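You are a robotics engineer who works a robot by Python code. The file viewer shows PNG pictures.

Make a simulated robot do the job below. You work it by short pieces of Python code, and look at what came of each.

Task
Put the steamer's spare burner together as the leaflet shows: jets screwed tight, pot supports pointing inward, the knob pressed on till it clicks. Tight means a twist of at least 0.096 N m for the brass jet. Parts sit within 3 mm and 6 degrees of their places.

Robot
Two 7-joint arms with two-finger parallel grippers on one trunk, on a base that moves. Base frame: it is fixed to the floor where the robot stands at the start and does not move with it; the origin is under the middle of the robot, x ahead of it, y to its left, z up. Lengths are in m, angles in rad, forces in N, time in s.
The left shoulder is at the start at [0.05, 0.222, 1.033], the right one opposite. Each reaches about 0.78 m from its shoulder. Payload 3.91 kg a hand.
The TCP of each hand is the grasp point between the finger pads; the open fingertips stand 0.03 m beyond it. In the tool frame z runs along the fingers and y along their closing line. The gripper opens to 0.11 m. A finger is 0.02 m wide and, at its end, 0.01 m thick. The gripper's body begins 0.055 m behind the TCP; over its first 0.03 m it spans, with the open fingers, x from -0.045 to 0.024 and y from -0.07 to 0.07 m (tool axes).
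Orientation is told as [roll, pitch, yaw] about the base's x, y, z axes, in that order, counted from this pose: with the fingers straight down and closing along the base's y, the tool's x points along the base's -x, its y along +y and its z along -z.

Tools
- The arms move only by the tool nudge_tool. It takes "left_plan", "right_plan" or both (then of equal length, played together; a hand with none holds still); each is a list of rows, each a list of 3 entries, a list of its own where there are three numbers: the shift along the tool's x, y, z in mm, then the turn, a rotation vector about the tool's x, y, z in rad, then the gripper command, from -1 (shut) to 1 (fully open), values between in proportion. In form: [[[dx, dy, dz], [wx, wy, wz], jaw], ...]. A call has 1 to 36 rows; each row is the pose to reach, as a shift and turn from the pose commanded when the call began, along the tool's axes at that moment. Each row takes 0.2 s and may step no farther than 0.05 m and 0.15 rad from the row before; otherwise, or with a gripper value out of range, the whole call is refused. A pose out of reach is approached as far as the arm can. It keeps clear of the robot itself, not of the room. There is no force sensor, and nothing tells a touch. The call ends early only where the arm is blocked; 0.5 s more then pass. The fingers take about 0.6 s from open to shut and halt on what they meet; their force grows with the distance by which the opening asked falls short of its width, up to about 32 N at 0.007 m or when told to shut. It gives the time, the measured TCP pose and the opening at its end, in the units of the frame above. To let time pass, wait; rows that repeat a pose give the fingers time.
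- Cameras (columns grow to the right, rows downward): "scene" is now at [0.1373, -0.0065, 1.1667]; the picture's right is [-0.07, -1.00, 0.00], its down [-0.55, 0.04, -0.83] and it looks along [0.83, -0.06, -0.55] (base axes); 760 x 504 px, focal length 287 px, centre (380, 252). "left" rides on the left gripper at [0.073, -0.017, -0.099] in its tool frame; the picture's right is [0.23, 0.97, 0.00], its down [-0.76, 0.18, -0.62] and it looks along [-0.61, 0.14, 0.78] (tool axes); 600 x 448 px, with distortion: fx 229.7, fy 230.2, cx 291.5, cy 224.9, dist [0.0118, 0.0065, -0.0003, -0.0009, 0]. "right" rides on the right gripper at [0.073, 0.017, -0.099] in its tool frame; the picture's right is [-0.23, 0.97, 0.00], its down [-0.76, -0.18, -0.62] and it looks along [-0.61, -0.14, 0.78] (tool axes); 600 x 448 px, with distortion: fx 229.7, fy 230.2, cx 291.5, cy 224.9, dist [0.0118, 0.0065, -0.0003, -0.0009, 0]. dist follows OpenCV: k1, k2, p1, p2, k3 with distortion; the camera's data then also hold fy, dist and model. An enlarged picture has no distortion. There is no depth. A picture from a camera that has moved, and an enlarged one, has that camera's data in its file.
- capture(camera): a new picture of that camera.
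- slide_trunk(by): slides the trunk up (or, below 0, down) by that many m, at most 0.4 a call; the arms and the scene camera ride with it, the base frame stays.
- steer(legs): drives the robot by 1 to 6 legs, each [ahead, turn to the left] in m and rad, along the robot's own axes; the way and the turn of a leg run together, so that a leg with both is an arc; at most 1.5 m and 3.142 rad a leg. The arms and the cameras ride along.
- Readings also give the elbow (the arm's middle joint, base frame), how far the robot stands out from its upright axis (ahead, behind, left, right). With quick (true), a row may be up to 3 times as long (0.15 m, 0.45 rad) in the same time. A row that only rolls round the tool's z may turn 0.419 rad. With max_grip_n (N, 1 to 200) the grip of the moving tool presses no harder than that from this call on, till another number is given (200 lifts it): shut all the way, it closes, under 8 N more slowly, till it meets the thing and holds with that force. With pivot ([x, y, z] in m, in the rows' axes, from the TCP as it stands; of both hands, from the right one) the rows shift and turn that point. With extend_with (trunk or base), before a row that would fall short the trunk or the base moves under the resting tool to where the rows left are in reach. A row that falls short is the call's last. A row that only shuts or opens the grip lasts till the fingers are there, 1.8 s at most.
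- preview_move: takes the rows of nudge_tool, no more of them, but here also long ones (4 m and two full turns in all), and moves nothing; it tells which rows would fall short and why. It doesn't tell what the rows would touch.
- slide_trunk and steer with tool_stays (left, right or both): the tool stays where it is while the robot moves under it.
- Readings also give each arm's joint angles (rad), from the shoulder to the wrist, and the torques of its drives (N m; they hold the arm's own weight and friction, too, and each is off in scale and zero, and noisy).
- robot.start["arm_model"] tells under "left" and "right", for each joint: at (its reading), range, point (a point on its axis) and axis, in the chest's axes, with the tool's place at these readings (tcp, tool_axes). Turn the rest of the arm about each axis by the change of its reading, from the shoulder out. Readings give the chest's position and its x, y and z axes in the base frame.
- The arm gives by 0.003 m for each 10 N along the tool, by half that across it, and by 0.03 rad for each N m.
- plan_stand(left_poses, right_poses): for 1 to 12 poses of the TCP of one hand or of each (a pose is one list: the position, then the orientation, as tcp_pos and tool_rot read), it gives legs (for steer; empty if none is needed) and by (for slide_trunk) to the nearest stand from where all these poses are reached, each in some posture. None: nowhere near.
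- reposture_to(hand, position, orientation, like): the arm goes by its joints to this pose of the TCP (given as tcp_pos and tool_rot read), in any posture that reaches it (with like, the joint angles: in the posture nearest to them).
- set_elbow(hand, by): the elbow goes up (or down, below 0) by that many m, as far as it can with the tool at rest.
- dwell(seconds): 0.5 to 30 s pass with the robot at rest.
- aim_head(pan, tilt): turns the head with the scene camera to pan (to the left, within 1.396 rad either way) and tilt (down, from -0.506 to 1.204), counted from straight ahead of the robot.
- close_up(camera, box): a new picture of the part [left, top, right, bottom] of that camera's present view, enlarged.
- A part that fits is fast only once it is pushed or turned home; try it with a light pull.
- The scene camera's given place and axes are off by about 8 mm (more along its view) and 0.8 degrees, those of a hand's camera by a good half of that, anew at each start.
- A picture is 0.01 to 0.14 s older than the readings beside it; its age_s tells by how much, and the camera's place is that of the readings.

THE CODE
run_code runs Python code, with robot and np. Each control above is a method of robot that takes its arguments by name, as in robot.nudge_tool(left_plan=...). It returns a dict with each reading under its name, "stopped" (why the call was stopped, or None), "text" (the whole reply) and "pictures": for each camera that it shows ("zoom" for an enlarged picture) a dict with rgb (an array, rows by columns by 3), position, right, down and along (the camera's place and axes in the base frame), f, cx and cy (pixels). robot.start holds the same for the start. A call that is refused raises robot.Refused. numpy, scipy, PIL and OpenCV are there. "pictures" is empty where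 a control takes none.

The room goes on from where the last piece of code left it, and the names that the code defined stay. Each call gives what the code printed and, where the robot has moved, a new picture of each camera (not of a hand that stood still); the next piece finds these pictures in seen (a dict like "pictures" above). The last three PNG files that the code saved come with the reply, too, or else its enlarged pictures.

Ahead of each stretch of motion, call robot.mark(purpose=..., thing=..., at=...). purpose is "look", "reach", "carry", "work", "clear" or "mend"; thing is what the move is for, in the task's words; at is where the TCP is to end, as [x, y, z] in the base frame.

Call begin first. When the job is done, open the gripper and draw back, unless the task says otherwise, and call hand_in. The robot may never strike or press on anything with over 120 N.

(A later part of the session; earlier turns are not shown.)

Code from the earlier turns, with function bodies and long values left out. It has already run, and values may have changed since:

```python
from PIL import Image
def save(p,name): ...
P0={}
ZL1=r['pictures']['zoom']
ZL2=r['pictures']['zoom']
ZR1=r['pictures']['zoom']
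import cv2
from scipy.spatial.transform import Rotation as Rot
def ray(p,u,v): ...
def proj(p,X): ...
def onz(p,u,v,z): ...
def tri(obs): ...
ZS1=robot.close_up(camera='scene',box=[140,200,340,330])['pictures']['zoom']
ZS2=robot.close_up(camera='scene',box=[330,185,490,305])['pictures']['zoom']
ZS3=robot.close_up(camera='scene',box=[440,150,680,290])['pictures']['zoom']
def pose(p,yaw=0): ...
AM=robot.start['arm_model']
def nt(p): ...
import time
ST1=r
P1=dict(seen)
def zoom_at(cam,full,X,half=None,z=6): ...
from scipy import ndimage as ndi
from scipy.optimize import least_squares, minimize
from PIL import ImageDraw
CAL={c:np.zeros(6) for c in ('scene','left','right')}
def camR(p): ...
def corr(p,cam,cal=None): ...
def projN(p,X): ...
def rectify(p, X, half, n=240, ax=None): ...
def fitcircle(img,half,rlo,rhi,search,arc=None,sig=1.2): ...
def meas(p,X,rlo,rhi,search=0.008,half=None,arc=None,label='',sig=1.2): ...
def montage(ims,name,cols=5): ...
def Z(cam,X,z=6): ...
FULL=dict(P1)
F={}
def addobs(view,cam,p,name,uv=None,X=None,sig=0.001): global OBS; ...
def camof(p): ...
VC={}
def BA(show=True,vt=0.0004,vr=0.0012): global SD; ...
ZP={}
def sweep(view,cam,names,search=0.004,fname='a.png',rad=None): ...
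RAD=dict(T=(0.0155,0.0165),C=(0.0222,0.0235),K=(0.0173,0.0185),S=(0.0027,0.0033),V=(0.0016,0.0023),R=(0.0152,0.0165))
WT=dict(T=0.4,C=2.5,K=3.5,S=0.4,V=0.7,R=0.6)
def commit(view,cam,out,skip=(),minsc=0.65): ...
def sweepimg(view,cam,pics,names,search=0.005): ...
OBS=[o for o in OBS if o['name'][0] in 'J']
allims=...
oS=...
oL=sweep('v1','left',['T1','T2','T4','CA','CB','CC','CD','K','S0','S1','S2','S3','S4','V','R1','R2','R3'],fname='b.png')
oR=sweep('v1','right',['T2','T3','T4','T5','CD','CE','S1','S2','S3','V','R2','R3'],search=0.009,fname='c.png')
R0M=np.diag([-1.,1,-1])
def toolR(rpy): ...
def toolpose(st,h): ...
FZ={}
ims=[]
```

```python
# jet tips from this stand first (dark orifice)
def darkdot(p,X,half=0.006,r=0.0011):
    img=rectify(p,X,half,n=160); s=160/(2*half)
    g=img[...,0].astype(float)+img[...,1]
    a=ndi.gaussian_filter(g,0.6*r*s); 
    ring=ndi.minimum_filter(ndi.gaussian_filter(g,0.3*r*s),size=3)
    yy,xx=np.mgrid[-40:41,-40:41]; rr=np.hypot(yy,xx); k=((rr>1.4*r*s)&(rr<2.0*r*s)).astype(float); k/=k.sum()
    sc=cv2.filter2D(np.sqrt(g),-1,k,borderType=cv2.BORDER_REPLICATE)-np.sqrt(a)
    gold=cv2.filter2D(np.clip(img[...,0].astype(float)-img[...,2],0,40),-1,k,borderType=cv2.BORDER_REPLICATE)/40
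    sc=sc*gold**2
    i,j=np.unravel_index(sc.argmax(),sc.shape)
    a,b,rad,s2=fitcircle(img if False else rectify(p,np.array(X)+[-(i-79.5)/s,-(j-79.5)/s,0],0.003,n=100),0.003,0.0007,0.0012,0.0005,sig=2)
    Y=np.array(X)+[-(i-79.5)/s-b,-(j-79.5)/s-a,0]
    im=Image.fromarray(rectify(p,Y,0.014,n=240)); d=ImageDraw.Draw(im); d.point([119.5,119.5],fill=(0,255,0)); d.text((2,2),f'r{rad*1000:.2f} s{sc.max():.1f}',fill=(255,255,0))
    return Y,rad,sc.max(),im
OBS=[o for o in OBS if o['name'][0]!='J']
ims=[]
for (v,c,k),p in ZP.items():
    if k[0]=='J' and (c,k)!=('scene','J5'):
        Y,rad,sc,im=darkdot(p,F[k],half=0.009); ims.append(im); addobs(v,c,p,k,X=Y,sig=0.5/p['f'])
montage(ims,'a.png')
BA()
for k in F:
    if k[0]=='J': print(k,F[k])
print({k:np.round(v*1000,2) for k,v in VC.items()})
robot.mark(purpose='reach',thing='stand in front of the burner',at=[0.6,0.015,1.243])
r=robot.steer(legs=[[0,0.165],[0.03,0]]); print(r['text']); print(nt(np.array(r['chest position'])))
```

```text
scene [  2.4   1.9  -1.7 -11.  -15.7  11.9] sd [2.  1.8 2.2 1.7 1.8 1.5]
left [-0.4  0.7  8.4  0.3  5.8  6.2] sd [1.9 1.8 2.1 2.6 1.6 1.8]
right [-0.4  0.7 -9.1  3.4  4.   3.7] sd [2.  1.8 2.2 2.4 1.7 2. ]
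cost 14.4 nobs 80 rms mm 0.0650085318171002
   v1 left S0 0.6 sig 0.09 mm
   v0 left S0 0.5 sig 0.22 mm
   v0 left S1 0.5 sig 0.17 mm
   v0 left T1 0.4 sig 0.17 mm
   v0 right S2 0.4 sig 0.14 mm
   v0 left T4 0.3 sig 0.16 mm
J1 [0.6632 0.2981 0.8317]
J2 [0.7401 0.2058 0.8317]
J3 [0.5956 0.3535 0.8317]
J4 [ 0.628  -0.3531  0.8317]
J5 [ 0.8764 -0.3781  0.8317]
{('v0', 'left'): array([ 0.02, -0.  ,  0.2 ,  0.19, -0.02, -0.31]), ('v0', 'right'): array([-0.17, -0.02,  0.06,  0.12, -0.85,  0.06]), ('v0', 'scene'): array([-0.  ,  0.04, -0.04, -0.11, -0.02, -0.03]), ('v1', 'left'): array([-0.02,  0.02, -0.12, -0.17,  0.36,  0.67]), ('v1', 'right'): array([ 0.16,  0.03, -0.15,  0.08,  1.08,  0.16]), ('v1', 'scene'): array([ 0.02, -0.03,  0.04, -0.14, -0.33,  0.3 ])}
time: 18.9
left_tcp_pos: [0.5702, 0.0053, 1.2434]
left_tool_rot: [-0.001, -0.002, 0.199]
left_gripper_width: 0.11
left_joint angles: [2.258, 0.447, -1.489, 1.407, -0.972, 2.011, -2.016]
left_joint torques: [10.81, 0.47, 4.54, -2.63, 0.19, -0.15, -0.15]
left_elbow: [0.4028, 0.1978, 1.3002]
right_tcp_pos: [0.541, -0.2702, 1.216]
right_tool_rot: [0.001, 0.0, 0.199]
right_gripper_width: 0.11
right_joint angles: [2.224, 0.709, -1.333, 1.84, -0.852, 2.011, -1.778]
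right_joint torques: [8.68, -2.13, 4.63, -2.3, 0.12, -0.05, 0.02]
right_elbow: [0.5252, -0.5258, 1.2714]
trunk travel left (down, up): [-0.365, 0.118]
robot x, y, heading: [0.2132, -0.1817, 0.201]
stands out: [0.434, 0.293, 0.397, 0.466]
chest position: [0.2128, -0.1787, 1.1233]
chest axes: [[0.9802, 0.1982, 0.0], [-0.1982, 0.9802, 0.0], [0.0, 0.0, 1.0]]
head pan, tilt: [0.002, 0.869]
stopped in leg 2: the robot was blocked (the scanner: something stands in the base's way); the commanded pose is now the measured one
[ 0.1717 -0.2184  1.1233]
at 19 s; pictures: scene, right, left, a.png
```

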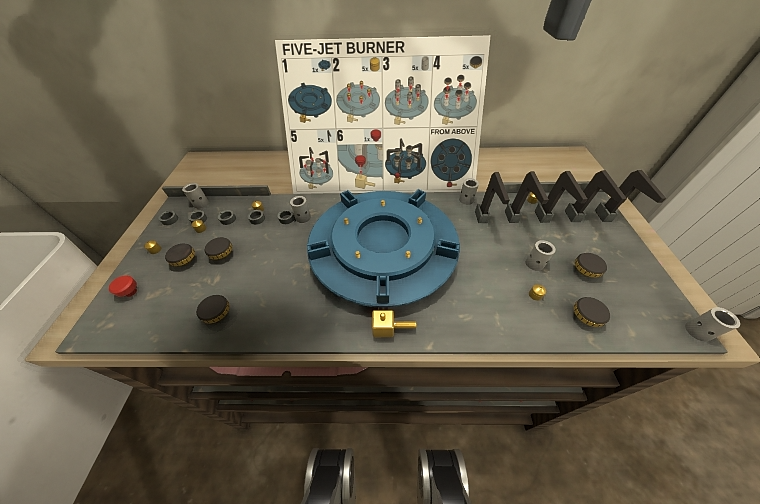

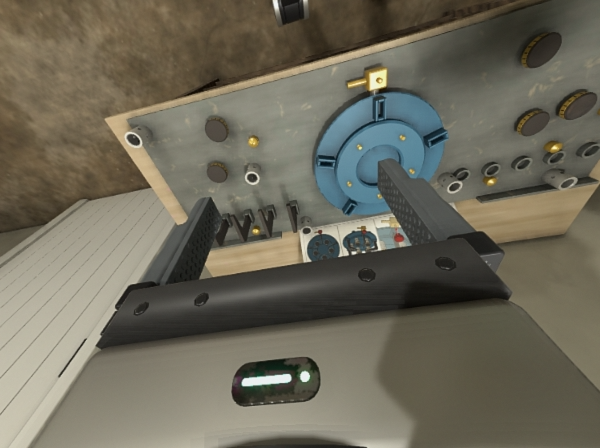

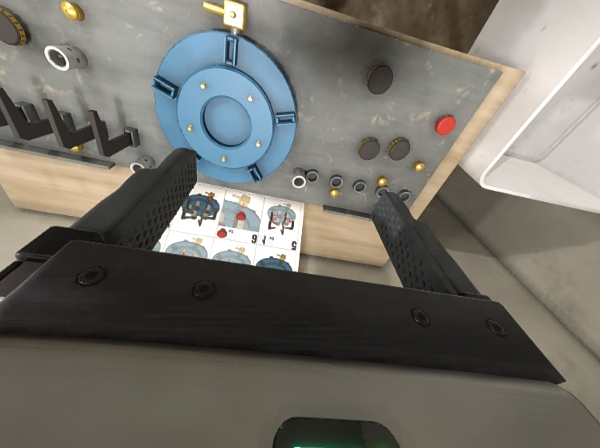

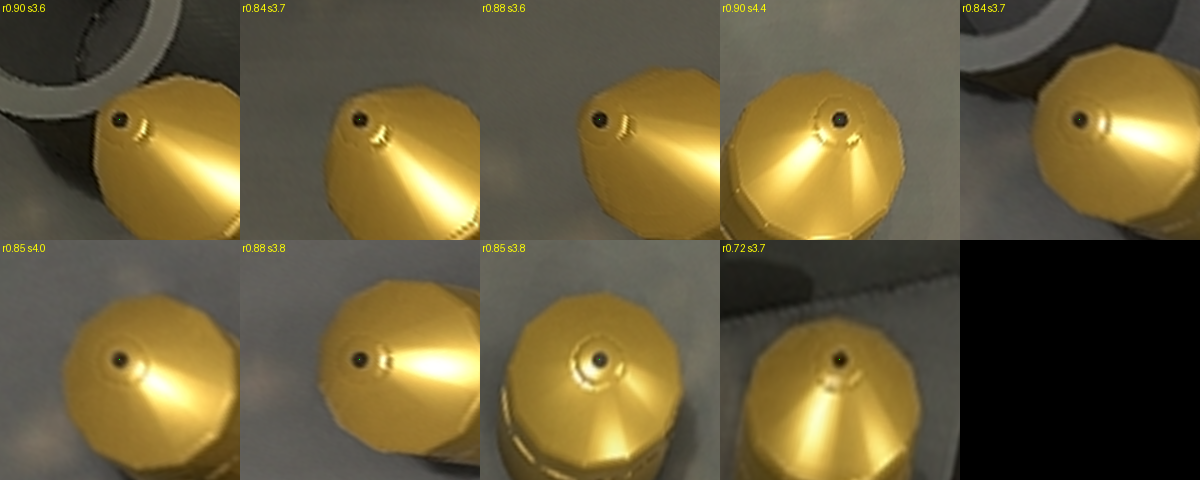

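```python
ST=r; ST2=r
FULL=dict(seen)
def sweepJ(view,cam,names,half=0.004,minsc=2.0):
    ims=[]
    for k in names:
        p=Z(cam,F[k])
        if p is None: continue
        ZP[view,cam,k]=p
        Y,rad,sc,im=darkdot(p,F[k],half=half); ims.append(im)
        print(k,np.round((Y-F[k])[:2]*1000,1),round(sc,1),end=' | ')
        if sc>minsc: addobs(view,cam,p,k,X=Y,sig=0.5/p['f'])
    print(); return ims
oS=sweep('v2','scene',['T1','T2','T3','T4','T5','CA','CB','CC','CD','CE','K','S0','S1','S2','S3','S4','V','R1','R2','R3'],search=0.002,fname='x.png');commit('v2','scene',oS)
oL=sweep('v2','left',['T2','T3','T4','CA','CB','CC','K','S0','S1','S2','S3','S4','V','R3'],search=0.002,fname='x.png');commit('v2','left',oL)
oR=sweep('v2','right',['T1','T2','T3','T4','T5','CA','CB','CC','CD','CE','S2','S3','S4','V','R2','R3'],search=0.002,fname='x.png');commit('v2','right',oR,minsc=0.6)
ims=sweepJ('v2','scene',['J1','J2','J3','J4'])+sweepJ('v2','left',['J1','J2','J3','J4'])+sweepJ('v2','right',['J1','J2','J4','J5'])
BA(vt=0.0003,vr=0.0007)
for k in F: print(k,F[k],np.round(SD[k]*1000,1))
print({k:np.round(v*1000,2) for k,v in VC.items()})
def side(p,X,half,n=400,zoff=0):
    d=np.array(X)-p['position']; d[2]=0; d/=np.linalg.norm(d); e1=np.array([d[1],-d[0],0])
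    return rectify(p,np.array(X)+[0,0,zoff],half,n,ax=(e1,np.array([0,0,-1.])))
def grid(img,half,zc,step=0.005):
    im=Image.fromarray(img); d=ImageDraw.Draw(im); n=img.shape[0]; s=n/2/half
    for z in np.arange(np.ceil((zc-half)/step)*step,zc+half,step):
        v=(n-1)/2-(z-zc)*s; d.line([0,v,8,v],fill=(0,255,0)); d.line([n/2-3,v,n/2+3,v],fill=(0,255,255)); d.text((10,v-5),f'{z*1000:.0f}',fill=(0,255,0))
    for a in np.arange(-10,11)*step:
        u=(n-1)/2+a*s; d.line([u,n-8,u,n],fill=(0,255,0))
    return im
ims=[]
for k,half,zo in [('J4',0.025,-0.012),('T4',0.04,-0.022),('CA',0.035,-0.012),('K',0.03,-0.012),('S0',0.015,-0.006),('V',0.035,-0.02)]:
    p=corr(ZP['v2','scene',k]['raw'],'scene'); ims.append(grid(side(p,F[k],half,zoff=zo),half,F[k][2]+zo))
montage(ims,'a.png',cols=3)
```

```text
T1 [-0.3 -0.2] 15.92 0.96 | T2 [-0.1 -0.1] 15.95 1.29 | T3 [ 0.1 -0.3] 15.97 0.92 | T4 [-0.  -0.3] 15.96 1.29 | T5 [-0.  -0.4] 15.96 1.41 | CA [-0.3 -0.2] 23.0 1.08 | CB [-0.2 -0.2] 23.02 0.98 | CC [-0.3 -0.3] 22.98 0.96 | CD [ 0.  -0.4] 23.04 1.0 | CE [-0.2 -0.2] 22.93 1.03 | K [-0.4 -0.3] 17.9 0.74 | S0 [-0.1 -0.2] 2.98 0.79 | S1 [-0.2 -0.2] 2.98 0.83 | S2 [-0.2 -0.1] 2.98 1.04 | S3 [-0.2 -0.2] 2.99 1.05 | S4 [-0.1 -0.2] 2.98 0.85 | V [-0.2 -0.1] 2.01 1.02 | R1 [-0.3 -0.3] 15.91 0.79 | R2 [-0.2 -0.2] 15.92 0.87 | R3 [-0.2 -0.2] 15.95 1.16 | 
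T2 [-0.1 -1.8] 15.97 1.29 | T3 [-0.2 -2.3] 16.0 0.66 | T4 [-0.4 -2.7] 16.01 1.45 | CA [-0.4 -1.6] 22.87 0.95 | CB [-0.3 -1.7] 22.81 1.0 | CC [-0.1 -1.8] 22.82 1.05 | K [-0.1 -1.5] 17.77 0.82 | S0 [-0.3 -2. ] 2.99 0.94 | S1 [-0.3 -1.7] 3.02 1.17 | S2 [-0.4 -1.8] 3.08 1.3 | S3 [-0.4 -2. ] 3.02 1.33 | S4 [-0.3 -2.1] 2.99 0.98 | V [-0.6 -1.8] 2.04 0.98 | R3 [-0.2 -1.8] 15.97 1.05 | 
T1 [2.3 3.2] 16.5 0.68 | T2 [2.  2.5] 16.5 0.66 | T3 [1.7 2. ] 15.95 0.72 | T4 [1.2 1.8] 16.03 1.25 | T5 [0.9 1.2] 15.98 1.11 | CA [1.7 3.3] 23.5 0.7 | CB [1.2 2.7] 23.24 0.71 | CC [1.4 2.9] 23.22 0.71 | CD [1.1 1.6] 22.89 0.95 | CE [0.7 1.7] 22.88 0.95 | S2 [1.2 2.4] 3.22 0.7 | S3 [1.2 2. ] 3.24 0.8 | S4 [1.4 2. ] 3.23 0.64 | V [0.5 2.2] 2.3 0.6 | R2 [1.8 3.3] 15.97 0.82 | R3 [1.7 3.1] 16.0 1.02 | 
J1 [-0.2 -0.1] 3.8 | J2 [-0.2 -0.2] 3.8 | J3 [-0.3 -0.3] 3.6 | J4 [-0.1 -0.3] 4.5 | 
J1 [-0.1 -1.7] 4.0 | J2 [-0.2 -1.9] 4.1 | J3 [-0.2 -1.8] 3.7 | J4 [-0.6 -2.7] 4.5 | 
J1 [1.7 3.6] 3.4 | J2 [1.8 3.2] 3.7 | J4 [1.  1.7] 3.7 | J5 [1.5 1.6] 3.4 | 
scene [  2.8   1.5  -2.5 -10.8 -15.9  12.7] sd [1.4 1.4 1.5 1.2 1.2 1.1]
left [-0.5  1.   7.7 -1.   6.5  7. ] sd [1.3 1.4 1.6 1.7 1.2 1.3]
right [-1.8  0.6 -9.9  3.   4.7  4.1] sd [1.4 1.4 1.6 1.6 1.2 1.3]
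cost 38.1 nobs 141 rms mm 0.10482183481985016
   v2 right T5 1.4 sig 0.23 mm
   v2 right T1 1.3 sig 0.31 mm
   v2 right T2 1.3 sig 0.25 mm
   v2 right T4 1.2 sig 0.18 mm
   v2 right T3 1.0 sig 0.18 mm
   v2 right CA 1.0 sig 0.51 mm
T1 [0.7356 0.3451 0.8552] [1.2 1.4 1.6]
T2 [0.7344 0.1004 0.8553] [1.1 1.3 1.6]
T3 [ 0.8538 -0.2379  0.8553] [1.3 1.5 1.7]
T4 [ 0.6961 -0.3612  0.8552] [1.3 1.6 1.6]
T5 [ 0.6071 -0.5845  0.8552] [1.4 1.9 1.6]
CA [0.4936 0.1539 0.8334] [1.1 1.4 1.7]
CB [0.6097 0.2151 0.8334] [1.2 1.4 1.7]
CC [0.5825 0.277  0.8334] [1.2 1.4 1.7]
CD [ 0.6943 -0.4447  0.8334] [1.4 1.7 1.7]
CE [ 0.5996 -0.424   0.8334] [1.3 1.6 1.7]
K [0.5029 0.329  0.8354] [1.2 1.9 2.1]
J1 [0.6637 0.2983 0.8325] [1.2 1.4 1.6]
J2 [0.7405 0.2058 0.8324] [1.2 1.4 1.6]
J3 [0.596  0.3537 0.8324] [1.2 1.4 1.6]
J4 [ 0.6278 -0.3536  0.8324] [1.3 1.5 1.6]
J5 [ 0.8764 -0.3787  0.8324] [1.5 1.6 1.7]
S0 [ 0.746  -0.071   0.8713] [1.1 1.4 1.6]
S1 [ 0.6858 -0.015   0.8713] [1.1 1.3 1.6]
S2 [ 0.614  -0.0549  0.8712] [1.1 1.3 1.6]
S3 [ 0.6298 -0.1356  0.8712] [1.1 1.4 1.6]
S4 [ 0.7114 -0.1455  0.8712] [1.1 1.4 1.6]
V [ 0.5197 -0.1153  0.8575] [1.1 1.3 1.6]
R1 [0.6761 0.3805 0.8223] [1.3 1.5 1.7]
R2 [0.7001 0.257  0.8223] [1.2 1.4 1.6]
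R3 [0.7123 0.1952 0.8223] [1.2 1.4 1.6]
{('v0', 'left'): array([-0.08, -0.11,  0.05,  0.43, -0.44, -0.32]), ('v0', 'right'): array([-0.01,  0.08, -0.  , -0.21, -0.03,  0.07]), ('v0', 'scene'): array([-0.03,  0.02, -0.06, -0.01,  0.08, -0.22]), ('v1', 'left'): array([-0.3 , -0.01, -0.44,  0.22, -0.43,  0.52]), ('v1', 'right'): array([ 0.61,  0.26, -0.15, -0.35,  1.1 ,  0.7 ]), ('v1', 'scene'): array([ 0.06,  0.06, -0.04, -0.08, -0.14,  0.21]), ('v2', 'left'): array([ 0.38,  0.13,  0.43, -0.67,  1.01, -0.07]), ('v2', 'right'): array([-0.62, -0.33,  0.1 ,  0.62, -0.98, -0.69]), ('v2', 'scene'): array([-0.02, -0.08,  0.09,  0.  , -0.06,  0.11])}
at 19 s; pictures: x.png, a.png
```

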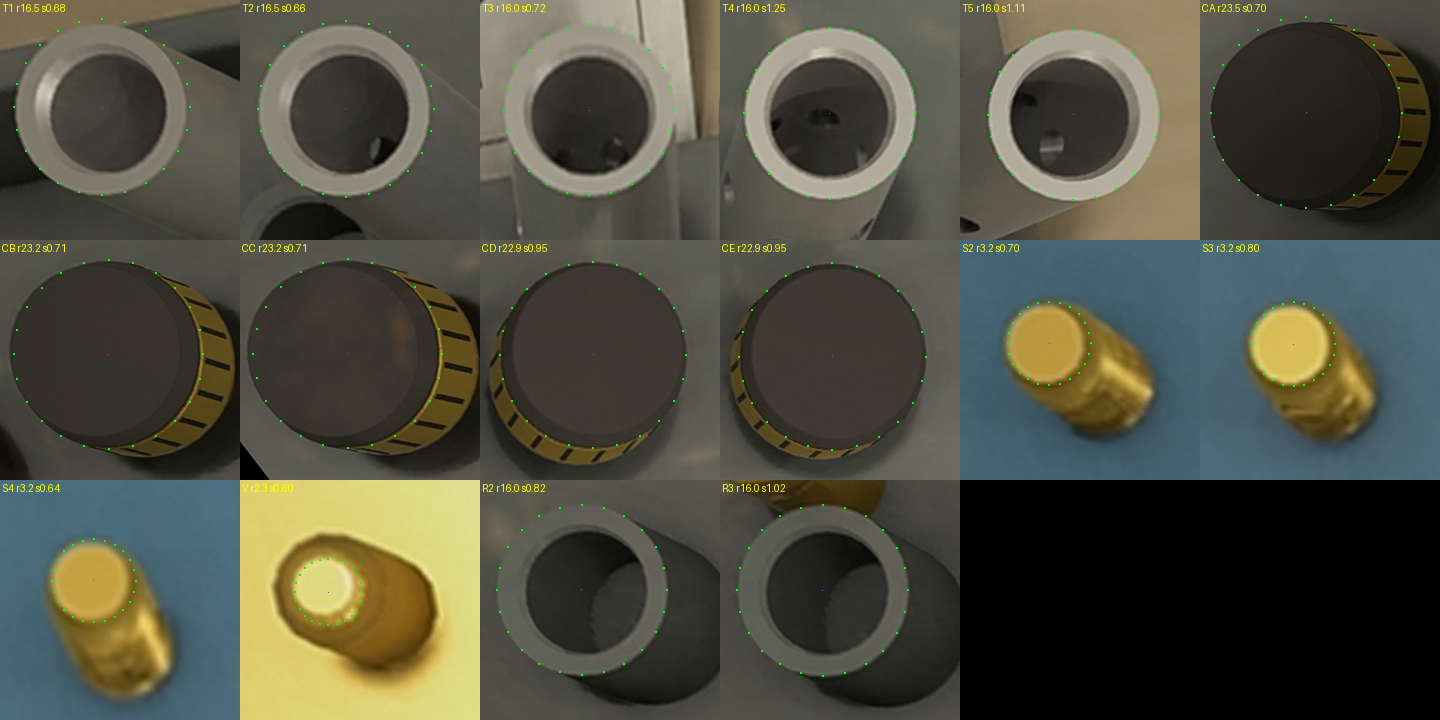

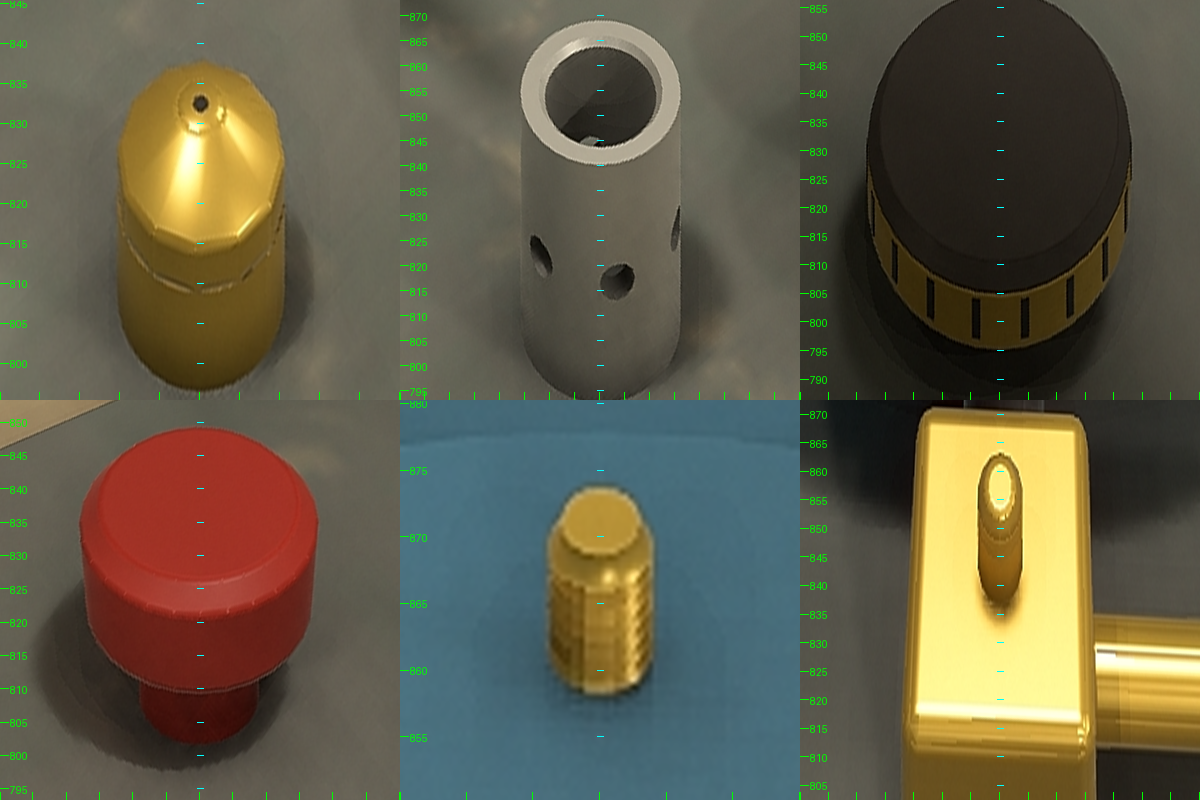

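```python
# nominal mounts
def nomR(s):
    a=np.array([-0.6075,s*0.1405,0.7818]); a/=np.linalg.norm(a)
    r=np.array([s*0.2257,0.9742,0.0]); r-=a*(r@a); r/=np.linalg.norm(r)
    return np.array([r,np.cross(a,r),a]).T
acc={'left':[],'right':[]}
for st,P in ((robot.start,P0),(ST1,P1),(ST2,FULL)):
    for h in acc:
        p0,Rt=toolpose(st,h); m=np.diag([1,1 if h=='left' else -1,1.])
        acc[h].append((m@Rt.T@(P[h]['position']-p0), m@Rt.T@camR(P[h])[:,2], m@Rt.T@camR(P[h])[:,1]))
for h in acc: print(h,'\n',np.array(acc[h]).reshape(3,9))
print(np.mean([a for h in acc for a in acc[h]],axis=0))
```

```text
left 
 [[ 0.0714 -0.0179 -0.0969 -0.6079  0.1388  0.7818 -0.7617  0.176  -0.6235]
 [ 0.0731 -0.0173 -0.0978 -0.6079  0.1396  0.7817 -0.7611  0.1781 -0.6237]
 [ 0.0707 -0.0189 -0.0985 -0.6047  0.14    0.784  -0.7635  0.1783 -0.6207]]
right 
 [[ 0.0726 -0.0168 -0.0984 -0.6051  0.1412  0.7835 -0.7626  0.1799 -0.6214]
 [ 0.0733 -0.0162 -0.0992 -0.6088  0.1398  0.7809 -0.7606  0.1771 -0.6246]
 [ 0.0716 -0.0179 -0.0991 -0.6077  0.141   0.7815 -0.7615  0.1759 -0.6239]]
[[ 0.0721 -0.0175 -0.0983]
 [-0.607   0.1401  0.7822]
 [-0.7618  0.1775 -0.623 ]]
at 19 s; pictures: none, as the robot has not moved
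```

```python
def mount(h):
    s=1 if h=='left' else -1
    a=np.array([-0.6072,s*0.1416,0.7818]); a/=np.linalg.norm(a)
    r=np.array([s*0.2272,0.9738,0.0]); r-=a*(r@a); r/=np.linalg.norm(r)
    return np.array([0.07304,-s*0.01704,-0.099]),np.array([r,np.cross(a,r),a]).T
def intool(p,h,cal=None):
    q=dict(p.get('raw',p)); t,M=mount(h); q['position']=t; q['right'],q['down'],q['along']=M.T
    return corr(q,h,cal)
def Zt(h,Xt,z=6):
    full=intool(FULL[h],h); return zoom_at(h,full,Xt,z=z)
FZ={}
def avgzoom(h,Xt,z,n=4):
    ps=[Zt(h,Xt,z) for _ in range(n)]; p=dict(ps[0]); p['rgb']=np.mean([q['rgb'] for q in ps],0).astype(np.uint8); return p
for h in ('left','right'):
    for s in (-1,1): FZ[h,s]=avgzoom(h,[0,s*0.055,0.0],3.5,2)
def padview(h,s,cal=None,n=600,half=0.03,zc=0.005,yy=0.055):
    p=intool(FZ[h,s],h,cal)
    return rectify(p,[0,s*yy,zc],half,n,ax=(np.array([1.,0,0]),np.array([0,0,1.])))
def showpads():
    ims=[]
    for h in ('left','right'):
        for s in (-1,1):
            img=padview(h,s)[:,150:450].astype(float); m=np.median(img[100:400,100:200]); img=np.clip(img/m*110,0,255).astype(np.uint8)
            im=Image.fromarray(img); d=ImageDraw.Draw(im)
            for x in (-.01,0,.01): 
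                u=149.5+x*1e4
                for v in range(0,600,20): d.line([u,v,u,v+3],fill=(0,255,0))
            for z in (0,0.03):
                v=299.5+(z-0.005)*1e4
                for u in range(0,300,20): d.line([u,v,u+3,v],fill=(0,255,0))
            ims.append(im)
    montage(ims,'a.png',cols=4)
BA(vt=0.0005,vr=0.0012)
showpads()
```

```text
scene [  2.5   1.5  -2.2 -10.7 -16.   12.3] sd [1.7 1.6 1.9 1.4 1.6 1.5]
left [-0.1  0.8  8.  -1.1  6.4  6.5] sd [1.6 1.6 1.9 1.9 1.5 1.7]
right [-1.3  0.4 -9.6  2.8  4.7  3.7] sd [1.7 1.6 2.  1.8 1.5 1.8]
cost 27.0 nobs 141 rms mm 0.0945099915409062
   v2 right T2 1.3 sig 0.24 mm
   v2 right T1 1.2 sig 0.29 mm
   v2 right T5 1.2 sig 0.2 mm
   v2 right T4 1.1 sig 0.17 mm
   v2 right T3 1.0 sig 0.18 mm
   v2 right CA 1.0 sig 0.48 mm
at 19 s; pictures: a.png
```

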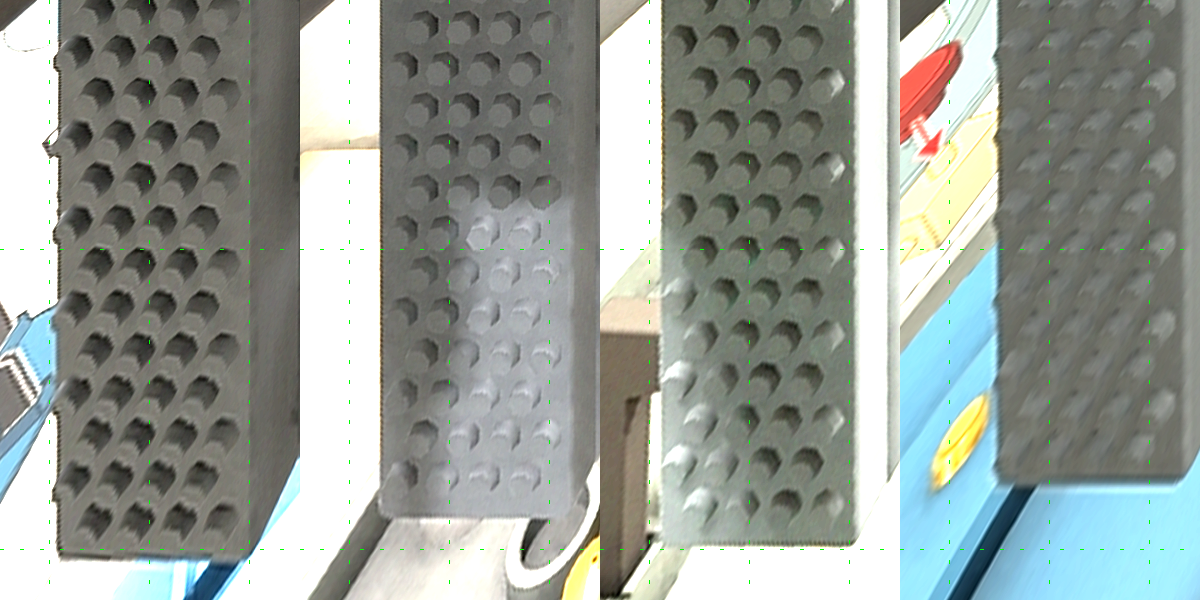

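```python
# edge points read off the rectified pads (mm in pad plane y=+-55): far edge, near edge, tip edge
E={('left',-1):(-9.0,10.0,30.6),('left',1):(-6.75,12.3,26.7),('right',-1):(-8.65,10.5,29.4),('right',1):(-5.15,13.3,23.1)}
PADRAY=[]
for (h,s),(xf,xn,zt_) in E.items():
    p=intool(FZ[h,s],h)
    for kind,P in [('far',[xf,s*55,zt_-3]),('far',[xf,s*55,-15]),('near',[xn,s*55,zt_-3]),('tip',[(xf+xn)/2,s*55,zt_])]:
        d=np.array(P)/1000-p['position']; PADRAY.append((h,s,kind,camR(p).T@(d/np.linalg.norm(d))))
def padres(cal,g):
    w,dl,zt_=g; out=[]
    for h,s,kind,dc in PADRAY:
        t,M=mount(h); o=t+M@cal[h][:3]; d=M@Rot.from_rotvec(cal[h][3:]).apply(dc)
        P0_=np.array([{'far':-w,'near':w,'tip':0}[kind],s*(0.055+dl),zt_]); u=np.array([1.,0,0]) if kind=='tip' else np.array([0,0,1.])
        n=np.cross(d,u); n/=np.linalg.norm(n); out.append((o-P0_)@n/0.00015)
    return np.array(out+[(w-0.0097)/0.0003,(dl-0.0005)/0.0005,(zt_-0.03)/0.0004])
PADG=[np.array([0.0097,0.0005,0.03])]
def padextra(cal,X):
    g0=PADG[0]; r0=padres(cal,g0); J=np.stack([(padres(cal,g0+e*1e-4)-r0)/1e-4 for e in np.eye(3)],1)
    dg=-np.linalg.lstsq(J,r0,rcond=None)[0]; padextra.g=g0+dg
    return r0+J@dg
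EXTRA=[padextra]
OBS=[o for o in OBS if not(o['view']=='v2' and o['cam']=='right' and o['name'] in('T1','T2','CA','CB','CC','S2','S3','S4','V'))]
oR=sweep('v2','right',['T1','T2','CA','CB','CC','S2','S3','S4','V'],search=0.005,fname='x.png');commit('v2','right',oR,minsc=0.6)
t0=time.time();BA(vt=0.0005,vr=0.0012);print(time.time()-t0)
print(padextra.g,np.round(padres(CAL,padextra.g),1))
for k in F: print(k,F[k],np.round(SD[k]*1000,1))
```

```text
T1 [1.  2.6] 15.99 1.04 | T2 [1. 2.] 16.0 1.15 | CA [0.5 2.2] 23.05 1.05 | CB [0.9 2.5] 23.2 0.93 | CC [0.7 2.4] 23.05 0.93 | S2 [0.8 1.7] 2.99 1.04 | S3 [0.7 1.6] 3.01 1.18 | S4 [0.8 1.6] 3.0 0.95 | V [0.6 1.7] 2.03 1.04 | 
scene [  3.5   1.1  -0.8 -10.7 -16.5  11.9] sd [0.5 0.7 1.  1.4 1.2 1.1]
left [-1.4  1.2  8.9 -1.1  6.7  6.1] sd [0.2 0.4 0.9 1.7 1.2 1.1]
right [-2.   0.6 -7.9  2.   5.4  3.3] sd [0.2 0.4 1.  1.7 1.2 1.2]
cost 27.3 nobs 142 rms mm 0.06483855975339604
   v2 right T5 0.8 sig 0.14 mm
   v1 right T5 0.7 sig 0.11 mm
   v2 right S4 0.7 sig 0.11 mm
   v1 left S0 0.6 sig 0.09 mm
   v1 left S4 0.6 sig 0.08 mm
   v2 right T4 0.6 sig 0.09 mm
4.743834018707275
[0.0096 0.0007 0.03  ] [-0.3 -0.3  1.  -0.  -0.3 -0.4  1.1 -0.3 -0.3 -0.4  0.2  0.2 -0.2 -0.1 -0.3  0.8 -0.3  0.3 -0. ]
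T1 [0.736  0.3444 0.8548] [1.1 0.9 1.2]
T2 [0.7352 0.0999 0.8548] [0.9 0.6 1.2]
T3 [ 0.8548 -0.2379  0.8549] [1.1 0.5 1.2]
T4 [ 0.6974 -0.3612  0.8548] [0.9 0.6 1.2]
T5 [ 0.6087 -0.5841  0.8548] [1.  0.9 1.2]
CA [0.4945 0.1531 0.833 ] [0.8 0.7 1.3]
CB [0.6106 0.2145 0.833 ] [0.9 0.8 1.3]
CC [0.5833 0.2762 0.833 ] [0.9 0.9 1.3]
CD [ 0.6956 -0.4445  0.833 ] [1.1 0.8 1.3]
CE [ 0.6011 -0.424   0.833 ] [1.  0.7 1.3]
K [0.5037 0.3281 0.8349] [1.  1.5 1.8]
J1 [0.6644 0.2976 0.8319] [1.  0.9 1.2]
J2 [0.7413 0.2053 0.8319] [1.1 0.7 1.2]
J3 [0.5967 0.3529 0.8319] [1.  1.  1.2]
J4 [ 0.6293 -0.3536  0.832 ] [0.9 0.5 1.2]
J5 [ 0.8777 -0.3785  0.8319] [1.3 0.7 1.2]
S0 [ 0.747  -0.0712  0.8708] [0.9 0.4 1.2]
S1 [ 0.6868 -0.0154  0.8708] [0.8 0.4 1.2]
S2 [ 0.6151 -0.0553  0.8707] [0.8 0.4 1.1]
S3 [ 0.6309 -0.1359  0.8707] [0.8 0.3 1.1]
S4 [ 0.7124 -0.1457  0.8708] [0.9 0.4 1.2]
V [ 0.5209 -0.1157  0.8571] [0.8 0.3 1.2]
R1 [0.6767 0.3799 0.8218] [1.1 1.  1.2]
R2 [0.7009 0.2564 0.8218] [1.1 0.8 1.2]
R3 [0.7131 0.1947 0.8218] [1.  0.7 1.2]
at 19 s; pictures: x.png
```

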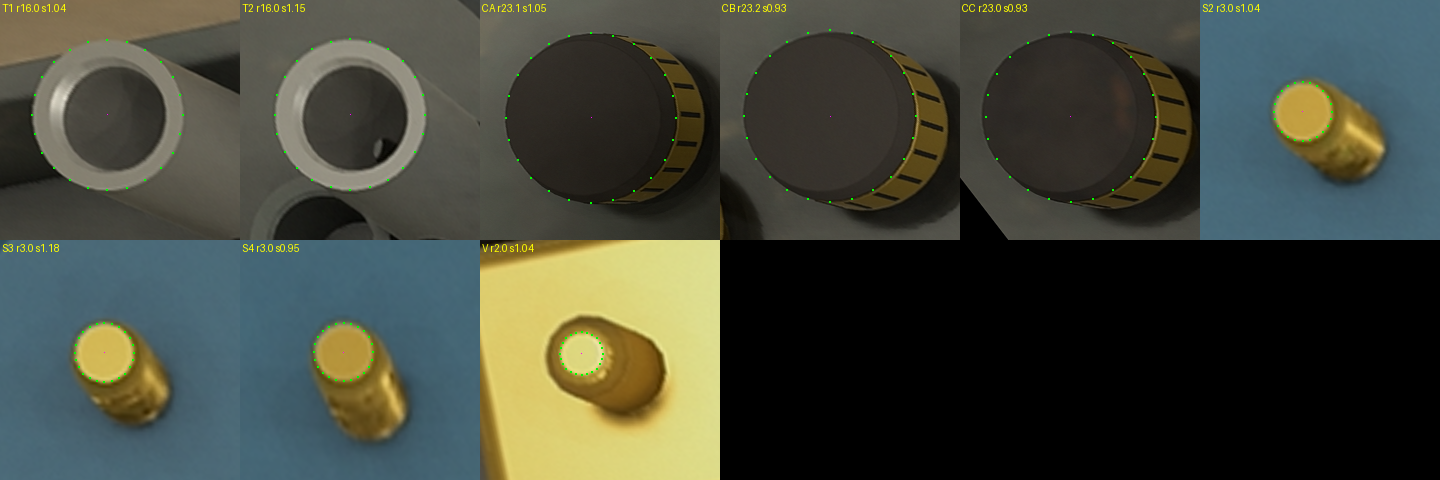

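```python
CH=np.array(ST['chest position']); CHR=np.array(ST['chest axes']).T
def fk(h,q,pts=False):
    m=AM[h]; Rr=np.eye(3); t=np.zeros(3); P=[]
    for i in range(7):
        a=np.array(m['axis'][i]); a=a/np.linalg.norm(a); c=np.array(m['point'][i])
        P.append(CH+CHR@(Rr@c+t))
        Ri=Rot.from_rotvec(a*(q[i]-m['at'][i])).as_matrix()
        t=Rr@(c-Ri@c)+t; Rr=Rr@Ri
    p=CH+CHR@(Rr@np.array(m['tcp'])+t); Rt=CHR@Rr@np.array(m['tool_axes']).T
    return (p,Rt,P) if pts else (p,Rt)
def ik(h,p,Rt,q0,w=0.002):
    rg=np.array(AM[h]['range']); q0=np.clip(q0,rg[:,0]+1e-3,rg[:,1]-1e-3)
    def f(q):
        a,b=fk(h,q); return np.concatenate([(a-p),0.3*Rot.from_matrix(b@Rt.T).as_rotvec(),w*(q-q0)[:6]])
    o=least_squares(f,q0,bounds=(rg[:,0],rg[:,1])); return o.x,np.linalg.norm(o.fun[:6])
def YR(yaw,tilt=0.0): return Rot.from_rotvec([0,0,yaw]).as_matrix()@R0M@Rot.from_rotvec([0,tilt,0]).as_matrix()
def camtool(p,h):
    t,M=mount(h); Rt=camR(p)@M.T; return np.array(p['position'])-Rt@t,Rt
CMD={};JAW={'left':0.11,'right':0.11};YAW={};TILT={'left':0.,'right':0.}
for h in ('left','right'):
    a=toolpose(ST,h); b=camtool(FULL[h],h); c=fk(h,ST[h+'_joint angles'])
    print(h,a[0],b[0],c[0],[Rot.from_matrix(x[1]@R0M.T).as_euler('xyz') for x in (a,b,c)])
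    CMD[h]=((a[0]+b[0])/2,YR(0.1995)); YAW[h]=0.1995
def path(h,wps,vmax=0.04,wmax=0.135,vend=0.008,v0=0.012,acc=0.012,blend=0.03):
    """wps: list of dict(p,yaw,tilt,w[,v]) -> list of (p,R,w,yaw,tilt) rows on a blended path"""
    K=[np.concatenate([CMD[h][0],[YAW[h],TILT[h],JAW[h]]])]; V=[]
    for w in wps:
        k=K[-1].copy()
        if 'p' in w: k[:3]=w['p']
        if 'yaw' in w: k[3]=w['yaw']
        if 'tilt' in w: k[4]=w['tilt']
        if 'w' in w: k[5]=w['w']
        K.append(k); V.append(w.get('v',vmax))
    K=np.array(K); sc=vmax/wmax
    def ln(a,b): return max(np.linalg.norm((b-a)[:3]),sc*np.hypot(*(b-a)[3:5]),1e-6)
    Ls=[ln(a,b) for a,b in zip(K[:-1],K[1:])]
    pts=[K[0]];vs=[V[0]]
    for i in range(len(Ls)):
        a,b=K[i],K[i+1]
        b0=0 if i==0 else min(wps[i-1].get('b',blend),Ls[i]/2,Ls[i-1]/2)
        b1=0 if i==len(Ls)-1 else min(wps[i].get('b',blend),Ls[i]/2,Ls[i+1]/2)
        for u in np.linspace(b0/Ls[i],1-b1/Ls[i],40)[1:]: pts.append(a+(b-a)*u); vs.append(V[i])
        if b1>0:
            e0=b+(a-b)*b1/Ls[i]; e1=b+(K[i+2]-b)*b1/Ls[i+1]
            for u in np.linspace(0,1,20)[1:]: pts.append((1-u)**2*e0+2*u*(1-u)*b+u*u*e1); vs.append(V[i]+(V[i+1]-V[i])*u)
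    pts=np.array(pts); ds=np.array([ln(a,b) for a,b in zip(pts[:-1],pts[1:])]); v=np.array(vs,float)
    v[0]=min(v[0],v0); v[-1]=min(v[-1],vend)
    for i in range(1,len(v)): v[i]=min(v[i],np.sqrt(v[i-1]**2+2*acc*ds[i-1]))
    for i in range(len(v)-2,-1,-1): v[i]=min(v[i],np.sqrt(v[i+1]**2+2*acc*ds[i]))
    t=np.concatenate([[0],np.cumsum(2*ds/(v[:-1]+v[1:]))]); n=max(1,int(np.ceil(t[-1]-1e-6)))
    out=[]
    for tt in np.linspace(0,t[-1],n+1)[1:]:
        k=np.array([np.interp(tt,t,pts[:,j]) for j in range(6)]); out.append(k)
    return out
def torows(h,ks):
    p0,R0_=CMD[h]; rows=[]
    for k in ks:
        Rk=YR(k[3],k[4]); rv=Rot.from_matrix(R0_.T@Rk).as_rotvec()
        rows.append([[round(float(x),3) for x in R0_.T@(k[:3]-p0)*1000],[round(float(x),5) for x in rv],float(np.clip(k[5]/0.055-1,-1,1))])
    return rows
LOG=[]
def run(h,ks,quiet=False,**kw):
    global ST
    for i in range(0,len(ks),36):
        part=ks[i:i+36]
        r=robot.nudge_tool(**{h+'_plan':torows(h,part)},**kw); ST=r
        k=part[-1]; CMD[h]=(k[:3].copy(),YR(k[3],k[4])); YAW[h]=k[3];TILT[h]=k[4];JAW[h]=k[5]
        for c,p in r['pictures'].items(): FULL[c]=p
        a=toolpose(r,h); e=a[0]-k[:3]; er=Rot.from_matrix(a[1]@CMD[h][1].T).as_rotvec()
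        LOG.append((h,k.copy(),r['time'],e,er,r[h+'_joint angles'],r[h+'_joint torques'],r[h+'_gripper_width']))
        if not quiet or r['stopped']:
            print(f"t={r['time']} rows={len(part)} cmd={np.round(k,4)} err mm={np.round(e*1000,1)} mrad={np.round(er*1000,0)} w={r[h+'_gripper_width']}\n   q={r[h+'_joint angles']} tau={r[h+'_joint torques']}")
        if r['stopped'] or 'short' in r['text']:
            print(r['text']); raise RuntimeError('stopped: '+str(r['stopped']))
    return r
def prev(h,ks):
    r=robot.preview_move(**{h+'_plan':torows(h,ks[:36])}); print(len(ks),'rows:',r['text'])
def simq(h,ks):
    q=np.array(ST[h+'_joint angles'])
    for k in ks: q,e=ik(h,k[:3],YR(k[3],k[4]),q)
    return q,e
ZM=0.8089
print('leaflet',[nt(tri([(corr(FULL['scene'],'scene'),*a),(corr(b[0],b[1]),*b[2:])])[0]) for a,b in [((293,193),(P1['left'],'left',352,197)),((277,39),(P1['right'],'right',594,309))]])
ks=path('left',[dict(p=[*F['J3'][:2],0.96],yaw=2.0,w=0.05,b=0.08),dict(p=[*F['J3'][:2],0.885],yaw=2.2,w=0.04)])
prev('left',ks); print(simq('left',ks))
```

```text
left [0.5702 0.0053 1.2434] [0.5726 0.0036 1.2427] [0.5717 0.0055 1.243 ] [array([-0.001, -0.002,  0.199]), array([-0.0027,  0.0013,  0.1985]), array([0.0005, 0.001 , 0.201 ])]
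right [ 0.541  -0.2702  1.216 ] [ 0.5423 -0.269   1.2161] [ 0.5417 -0.2702  1.2173] [array([0.001, 0.   , 0.199]), array([ 0.0004, -0.0004,  0.2007]), array([ 0.0019, -0.0026,  0.1982])]
leaflet [array([ 0.8179, -0.0073,  0.8138]), array([ 0.9597, -0.0241,  1.0707])]
17 rows: every row is in reach
(array([ 1.6612,  1.1051, -1.8722,  1.3139, -1.4738,  1.3683, -0.9484]), np.float64(7.41842174314428e-07))
at 19 s; pictures: scene
```

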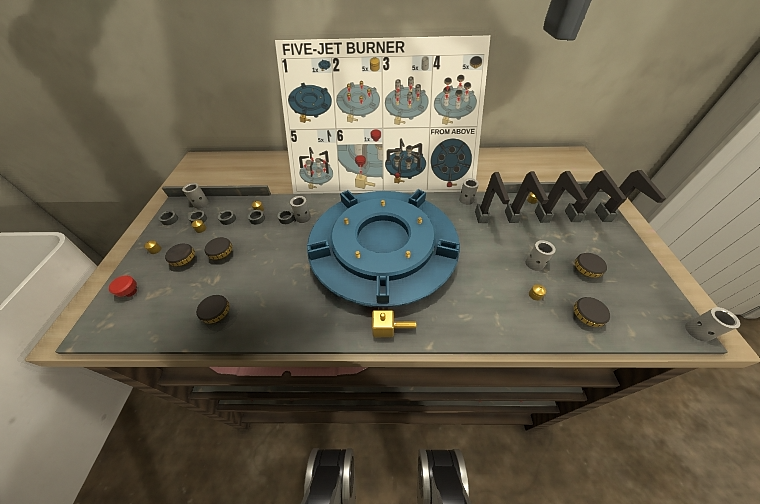

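```python
robot.mark(purpose='reach',thing='jet',at=[*F['J3'][:2],0.843])
ks=path('left',[dict(p=[*F['J3'][:2],0.95],yaw=2.9,w=0.04,b=0.08),dict(p=[*F['J3'][:2],0.88],yaw=3.0,w=0.038)],wmax=0.25)
try: r=run('left',ks)
except robot.Refused as e:
    print('refused',e)
    ks=path('left',[dict(p=[*F['J3'][:2],0.95],yaw=2.9,w=0.04,b=0.08),dict(p=[*F['J3'][:2],0.88],yaw=3.0,w=0.038)]); r=run('left',ks)
print(r['text'])
```

```text
refused row 2 steps farther than a row can; nothing moved
t=24.1 rows=24 cmd=[0.5967 0.3529 0.88   3.     0.     0.038 ] err mm=[2.3 3.4 2.4] mrad=[-3.  1.  1.] w=0.0377
   q=[1.796, 1.063, -2.108, 1.285, -1.36, 1.283, -0.18] tau=[11.73, -1.42, 5.38, -0.64, 0.07, -0.18, -0.12]
time: 24.1
left_tcp_pos: [0.599, 0.3563, 0.8824]
left_tool_rot: [0.003, -0.001, 3.001]
left_gripper_width: 0.0377
left_joint angles: [1.796, 1.063, -2.108, 1.285, -1.36, 1.283, -0.18]
left_joint torques: [11.73, -1.42, 5.38, -0.64, 0.07, -0.18, -0.12]
left_elbow: [0.3246, 0.3266, 1.1493]
right_tcp_pos: [0.5409, -0.2702, 1.2161]
right_tool_rot: [0.001, 0.0, 0.199]
right_gripper_width: 0.11
right_joint angles: [2.22, 0.71, -1.335, 1.847, -0.853, 2.007, -1.778]
right_joint torques: [8.91, -2.17, 4.32, -2.05, 0.11, -0.07, 0.01]
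right_elbow: [0.5226, -0.5255, 1.2732]
left joints allow a turn about the tool's z of: [2.793, -3.142]
trunk travel left (down, up): [-0.365, 0.118]
robot x, y, heading: [0.2132, -0.1817, 0.201]
stands out: [0.584, 0.293, 0.539, 0.467]
chest position: [0.2118, -0.1785, 1.1259]
chest axes: [[0.9802, 0.1982, 0.0], [-0.1982, 0.9802, 0.0001], [0.0, -0.0001, 1.0]]
head pan, tilt: [0.002, 0.869]
at 24 s; pictures: scene, left
```

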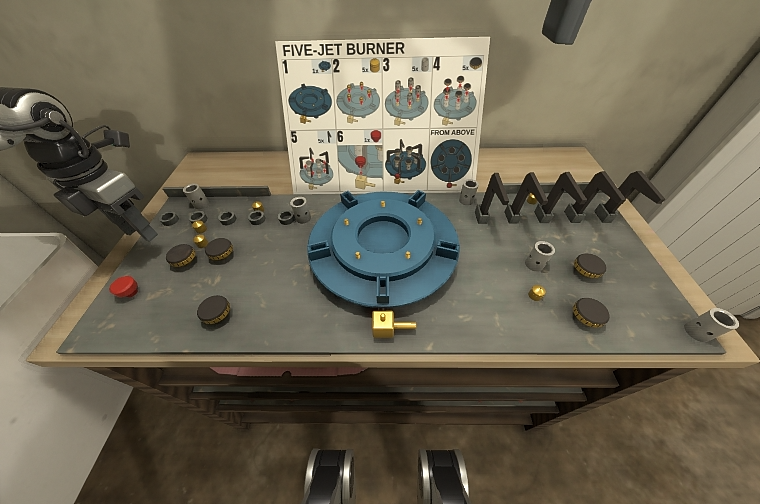

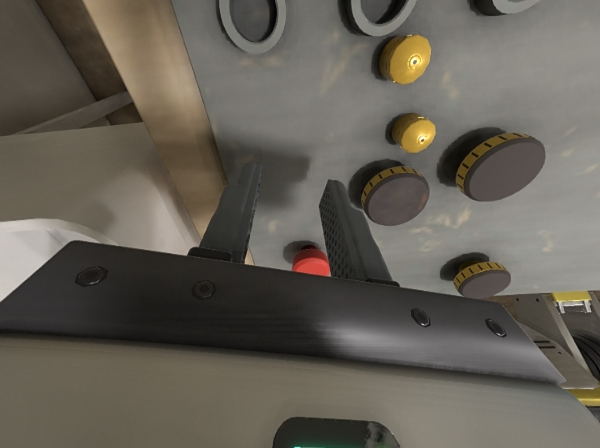

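```python
FULL.update(seen)
Lc=corr(FULL['left'],'left'); Sc=corr(FULL['scene'],'scene')
print(onz(Lc,422,133,0.8319),onz(Sc,199,237,0.8319))
J3old=F['J3'].copy()
OBS=[o for o in OBS if o['name']!='J3']
F['J3']=onz(Lc,422,133,0.8319)
oS=sweep('v3','scene',['T1','T2','T3','T4','T5','CA','CB','CC','CD','CE','K','S0','S1','S2','S3','S4','V','R1','R2','R3'],search=0.004,fname='x.png')
oL=sweep('v3','left',['CA','CB','CC','R1'],search=0.005,fname='a.png')
ims=sweepJ('v3','scene',['J1','J2','J3','J4'],half=0.007)+sweepJ('v3','left',['J1','J3'],half=0.005)
montage(ims,'b.png',cols=6)
save(robot.close_up(camera='scene',box=[0,70,290,300])['pictures']['zoom'],'c.png')
print(camtool(FULL['left'],'left')[0],fk('left',ST['left_joint angles'])[0])
```

```text
[0.6304 0.2789 0.8319] [0.6281 0.2664 0.8319]
T1 [-0.1 -0. ] 15.94 0.98 | T2 [-0.1  0. ] 15.97 1.29 | T3 [-0. -0.] 15.93 0.93 | T4 [-0. -0.] 15.95 1.3 | T5 [-0. -0.] 15.94 1.4 | CA [-0.2 -0. ] 23.0 1.06 | CB [-0.2 -0. ] 23.02 0.93 | CC [-0.2 -0.1] 22.93 0.95 | CD [ 0.  -0.1] 22.99 1.0 | CE [ 0.  -0.1] 23.04 1.04 | K [-0.   0.4] 17.74 0.77 | S0 [-0.1  0. ] 2.98 0.87 | S1 [-0.1 -0. ] 2.98 0.93 | S2 [-0.1  0. ] 2.99 1.1 | S3 [-0.1  0. ] 2.97 1.11 | S4 [-0.1  0. ] 2.99 0.94 | V [-0.1  0. ] 2.01 1.14 | R1 [-0.1 -0.1] 15.91 0.82 | R2 [-0.1  0. ] 15.93 0.88 | R3 [-0.1 -0. ] 15.97 1.19 | 
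CA [-1.8 -0.1] 23.11 0.95 | CB [-1.   0.3] 23.16 0.88 | CC [-1.3  0.5] 23.2 0.96 | R1 [-0.7  1. ] 15.94 0.69 | 
J1 [-0.1 -0. ] 3.6 | J2 [-0.2  0.1] 3.8 | J3 [-1.4 -7.5] 0.3 | J4 [-0.  0.] 4.4 | 
J1 [-0.8  0.6] 3.1 | J3 [-4.2 -2.2] 3.7 | 
[0.5995 0.3557 0.8825] [0.5982 0.3565 0.8803]
at 24 s; pictures: a.png, b.png, c.png
```

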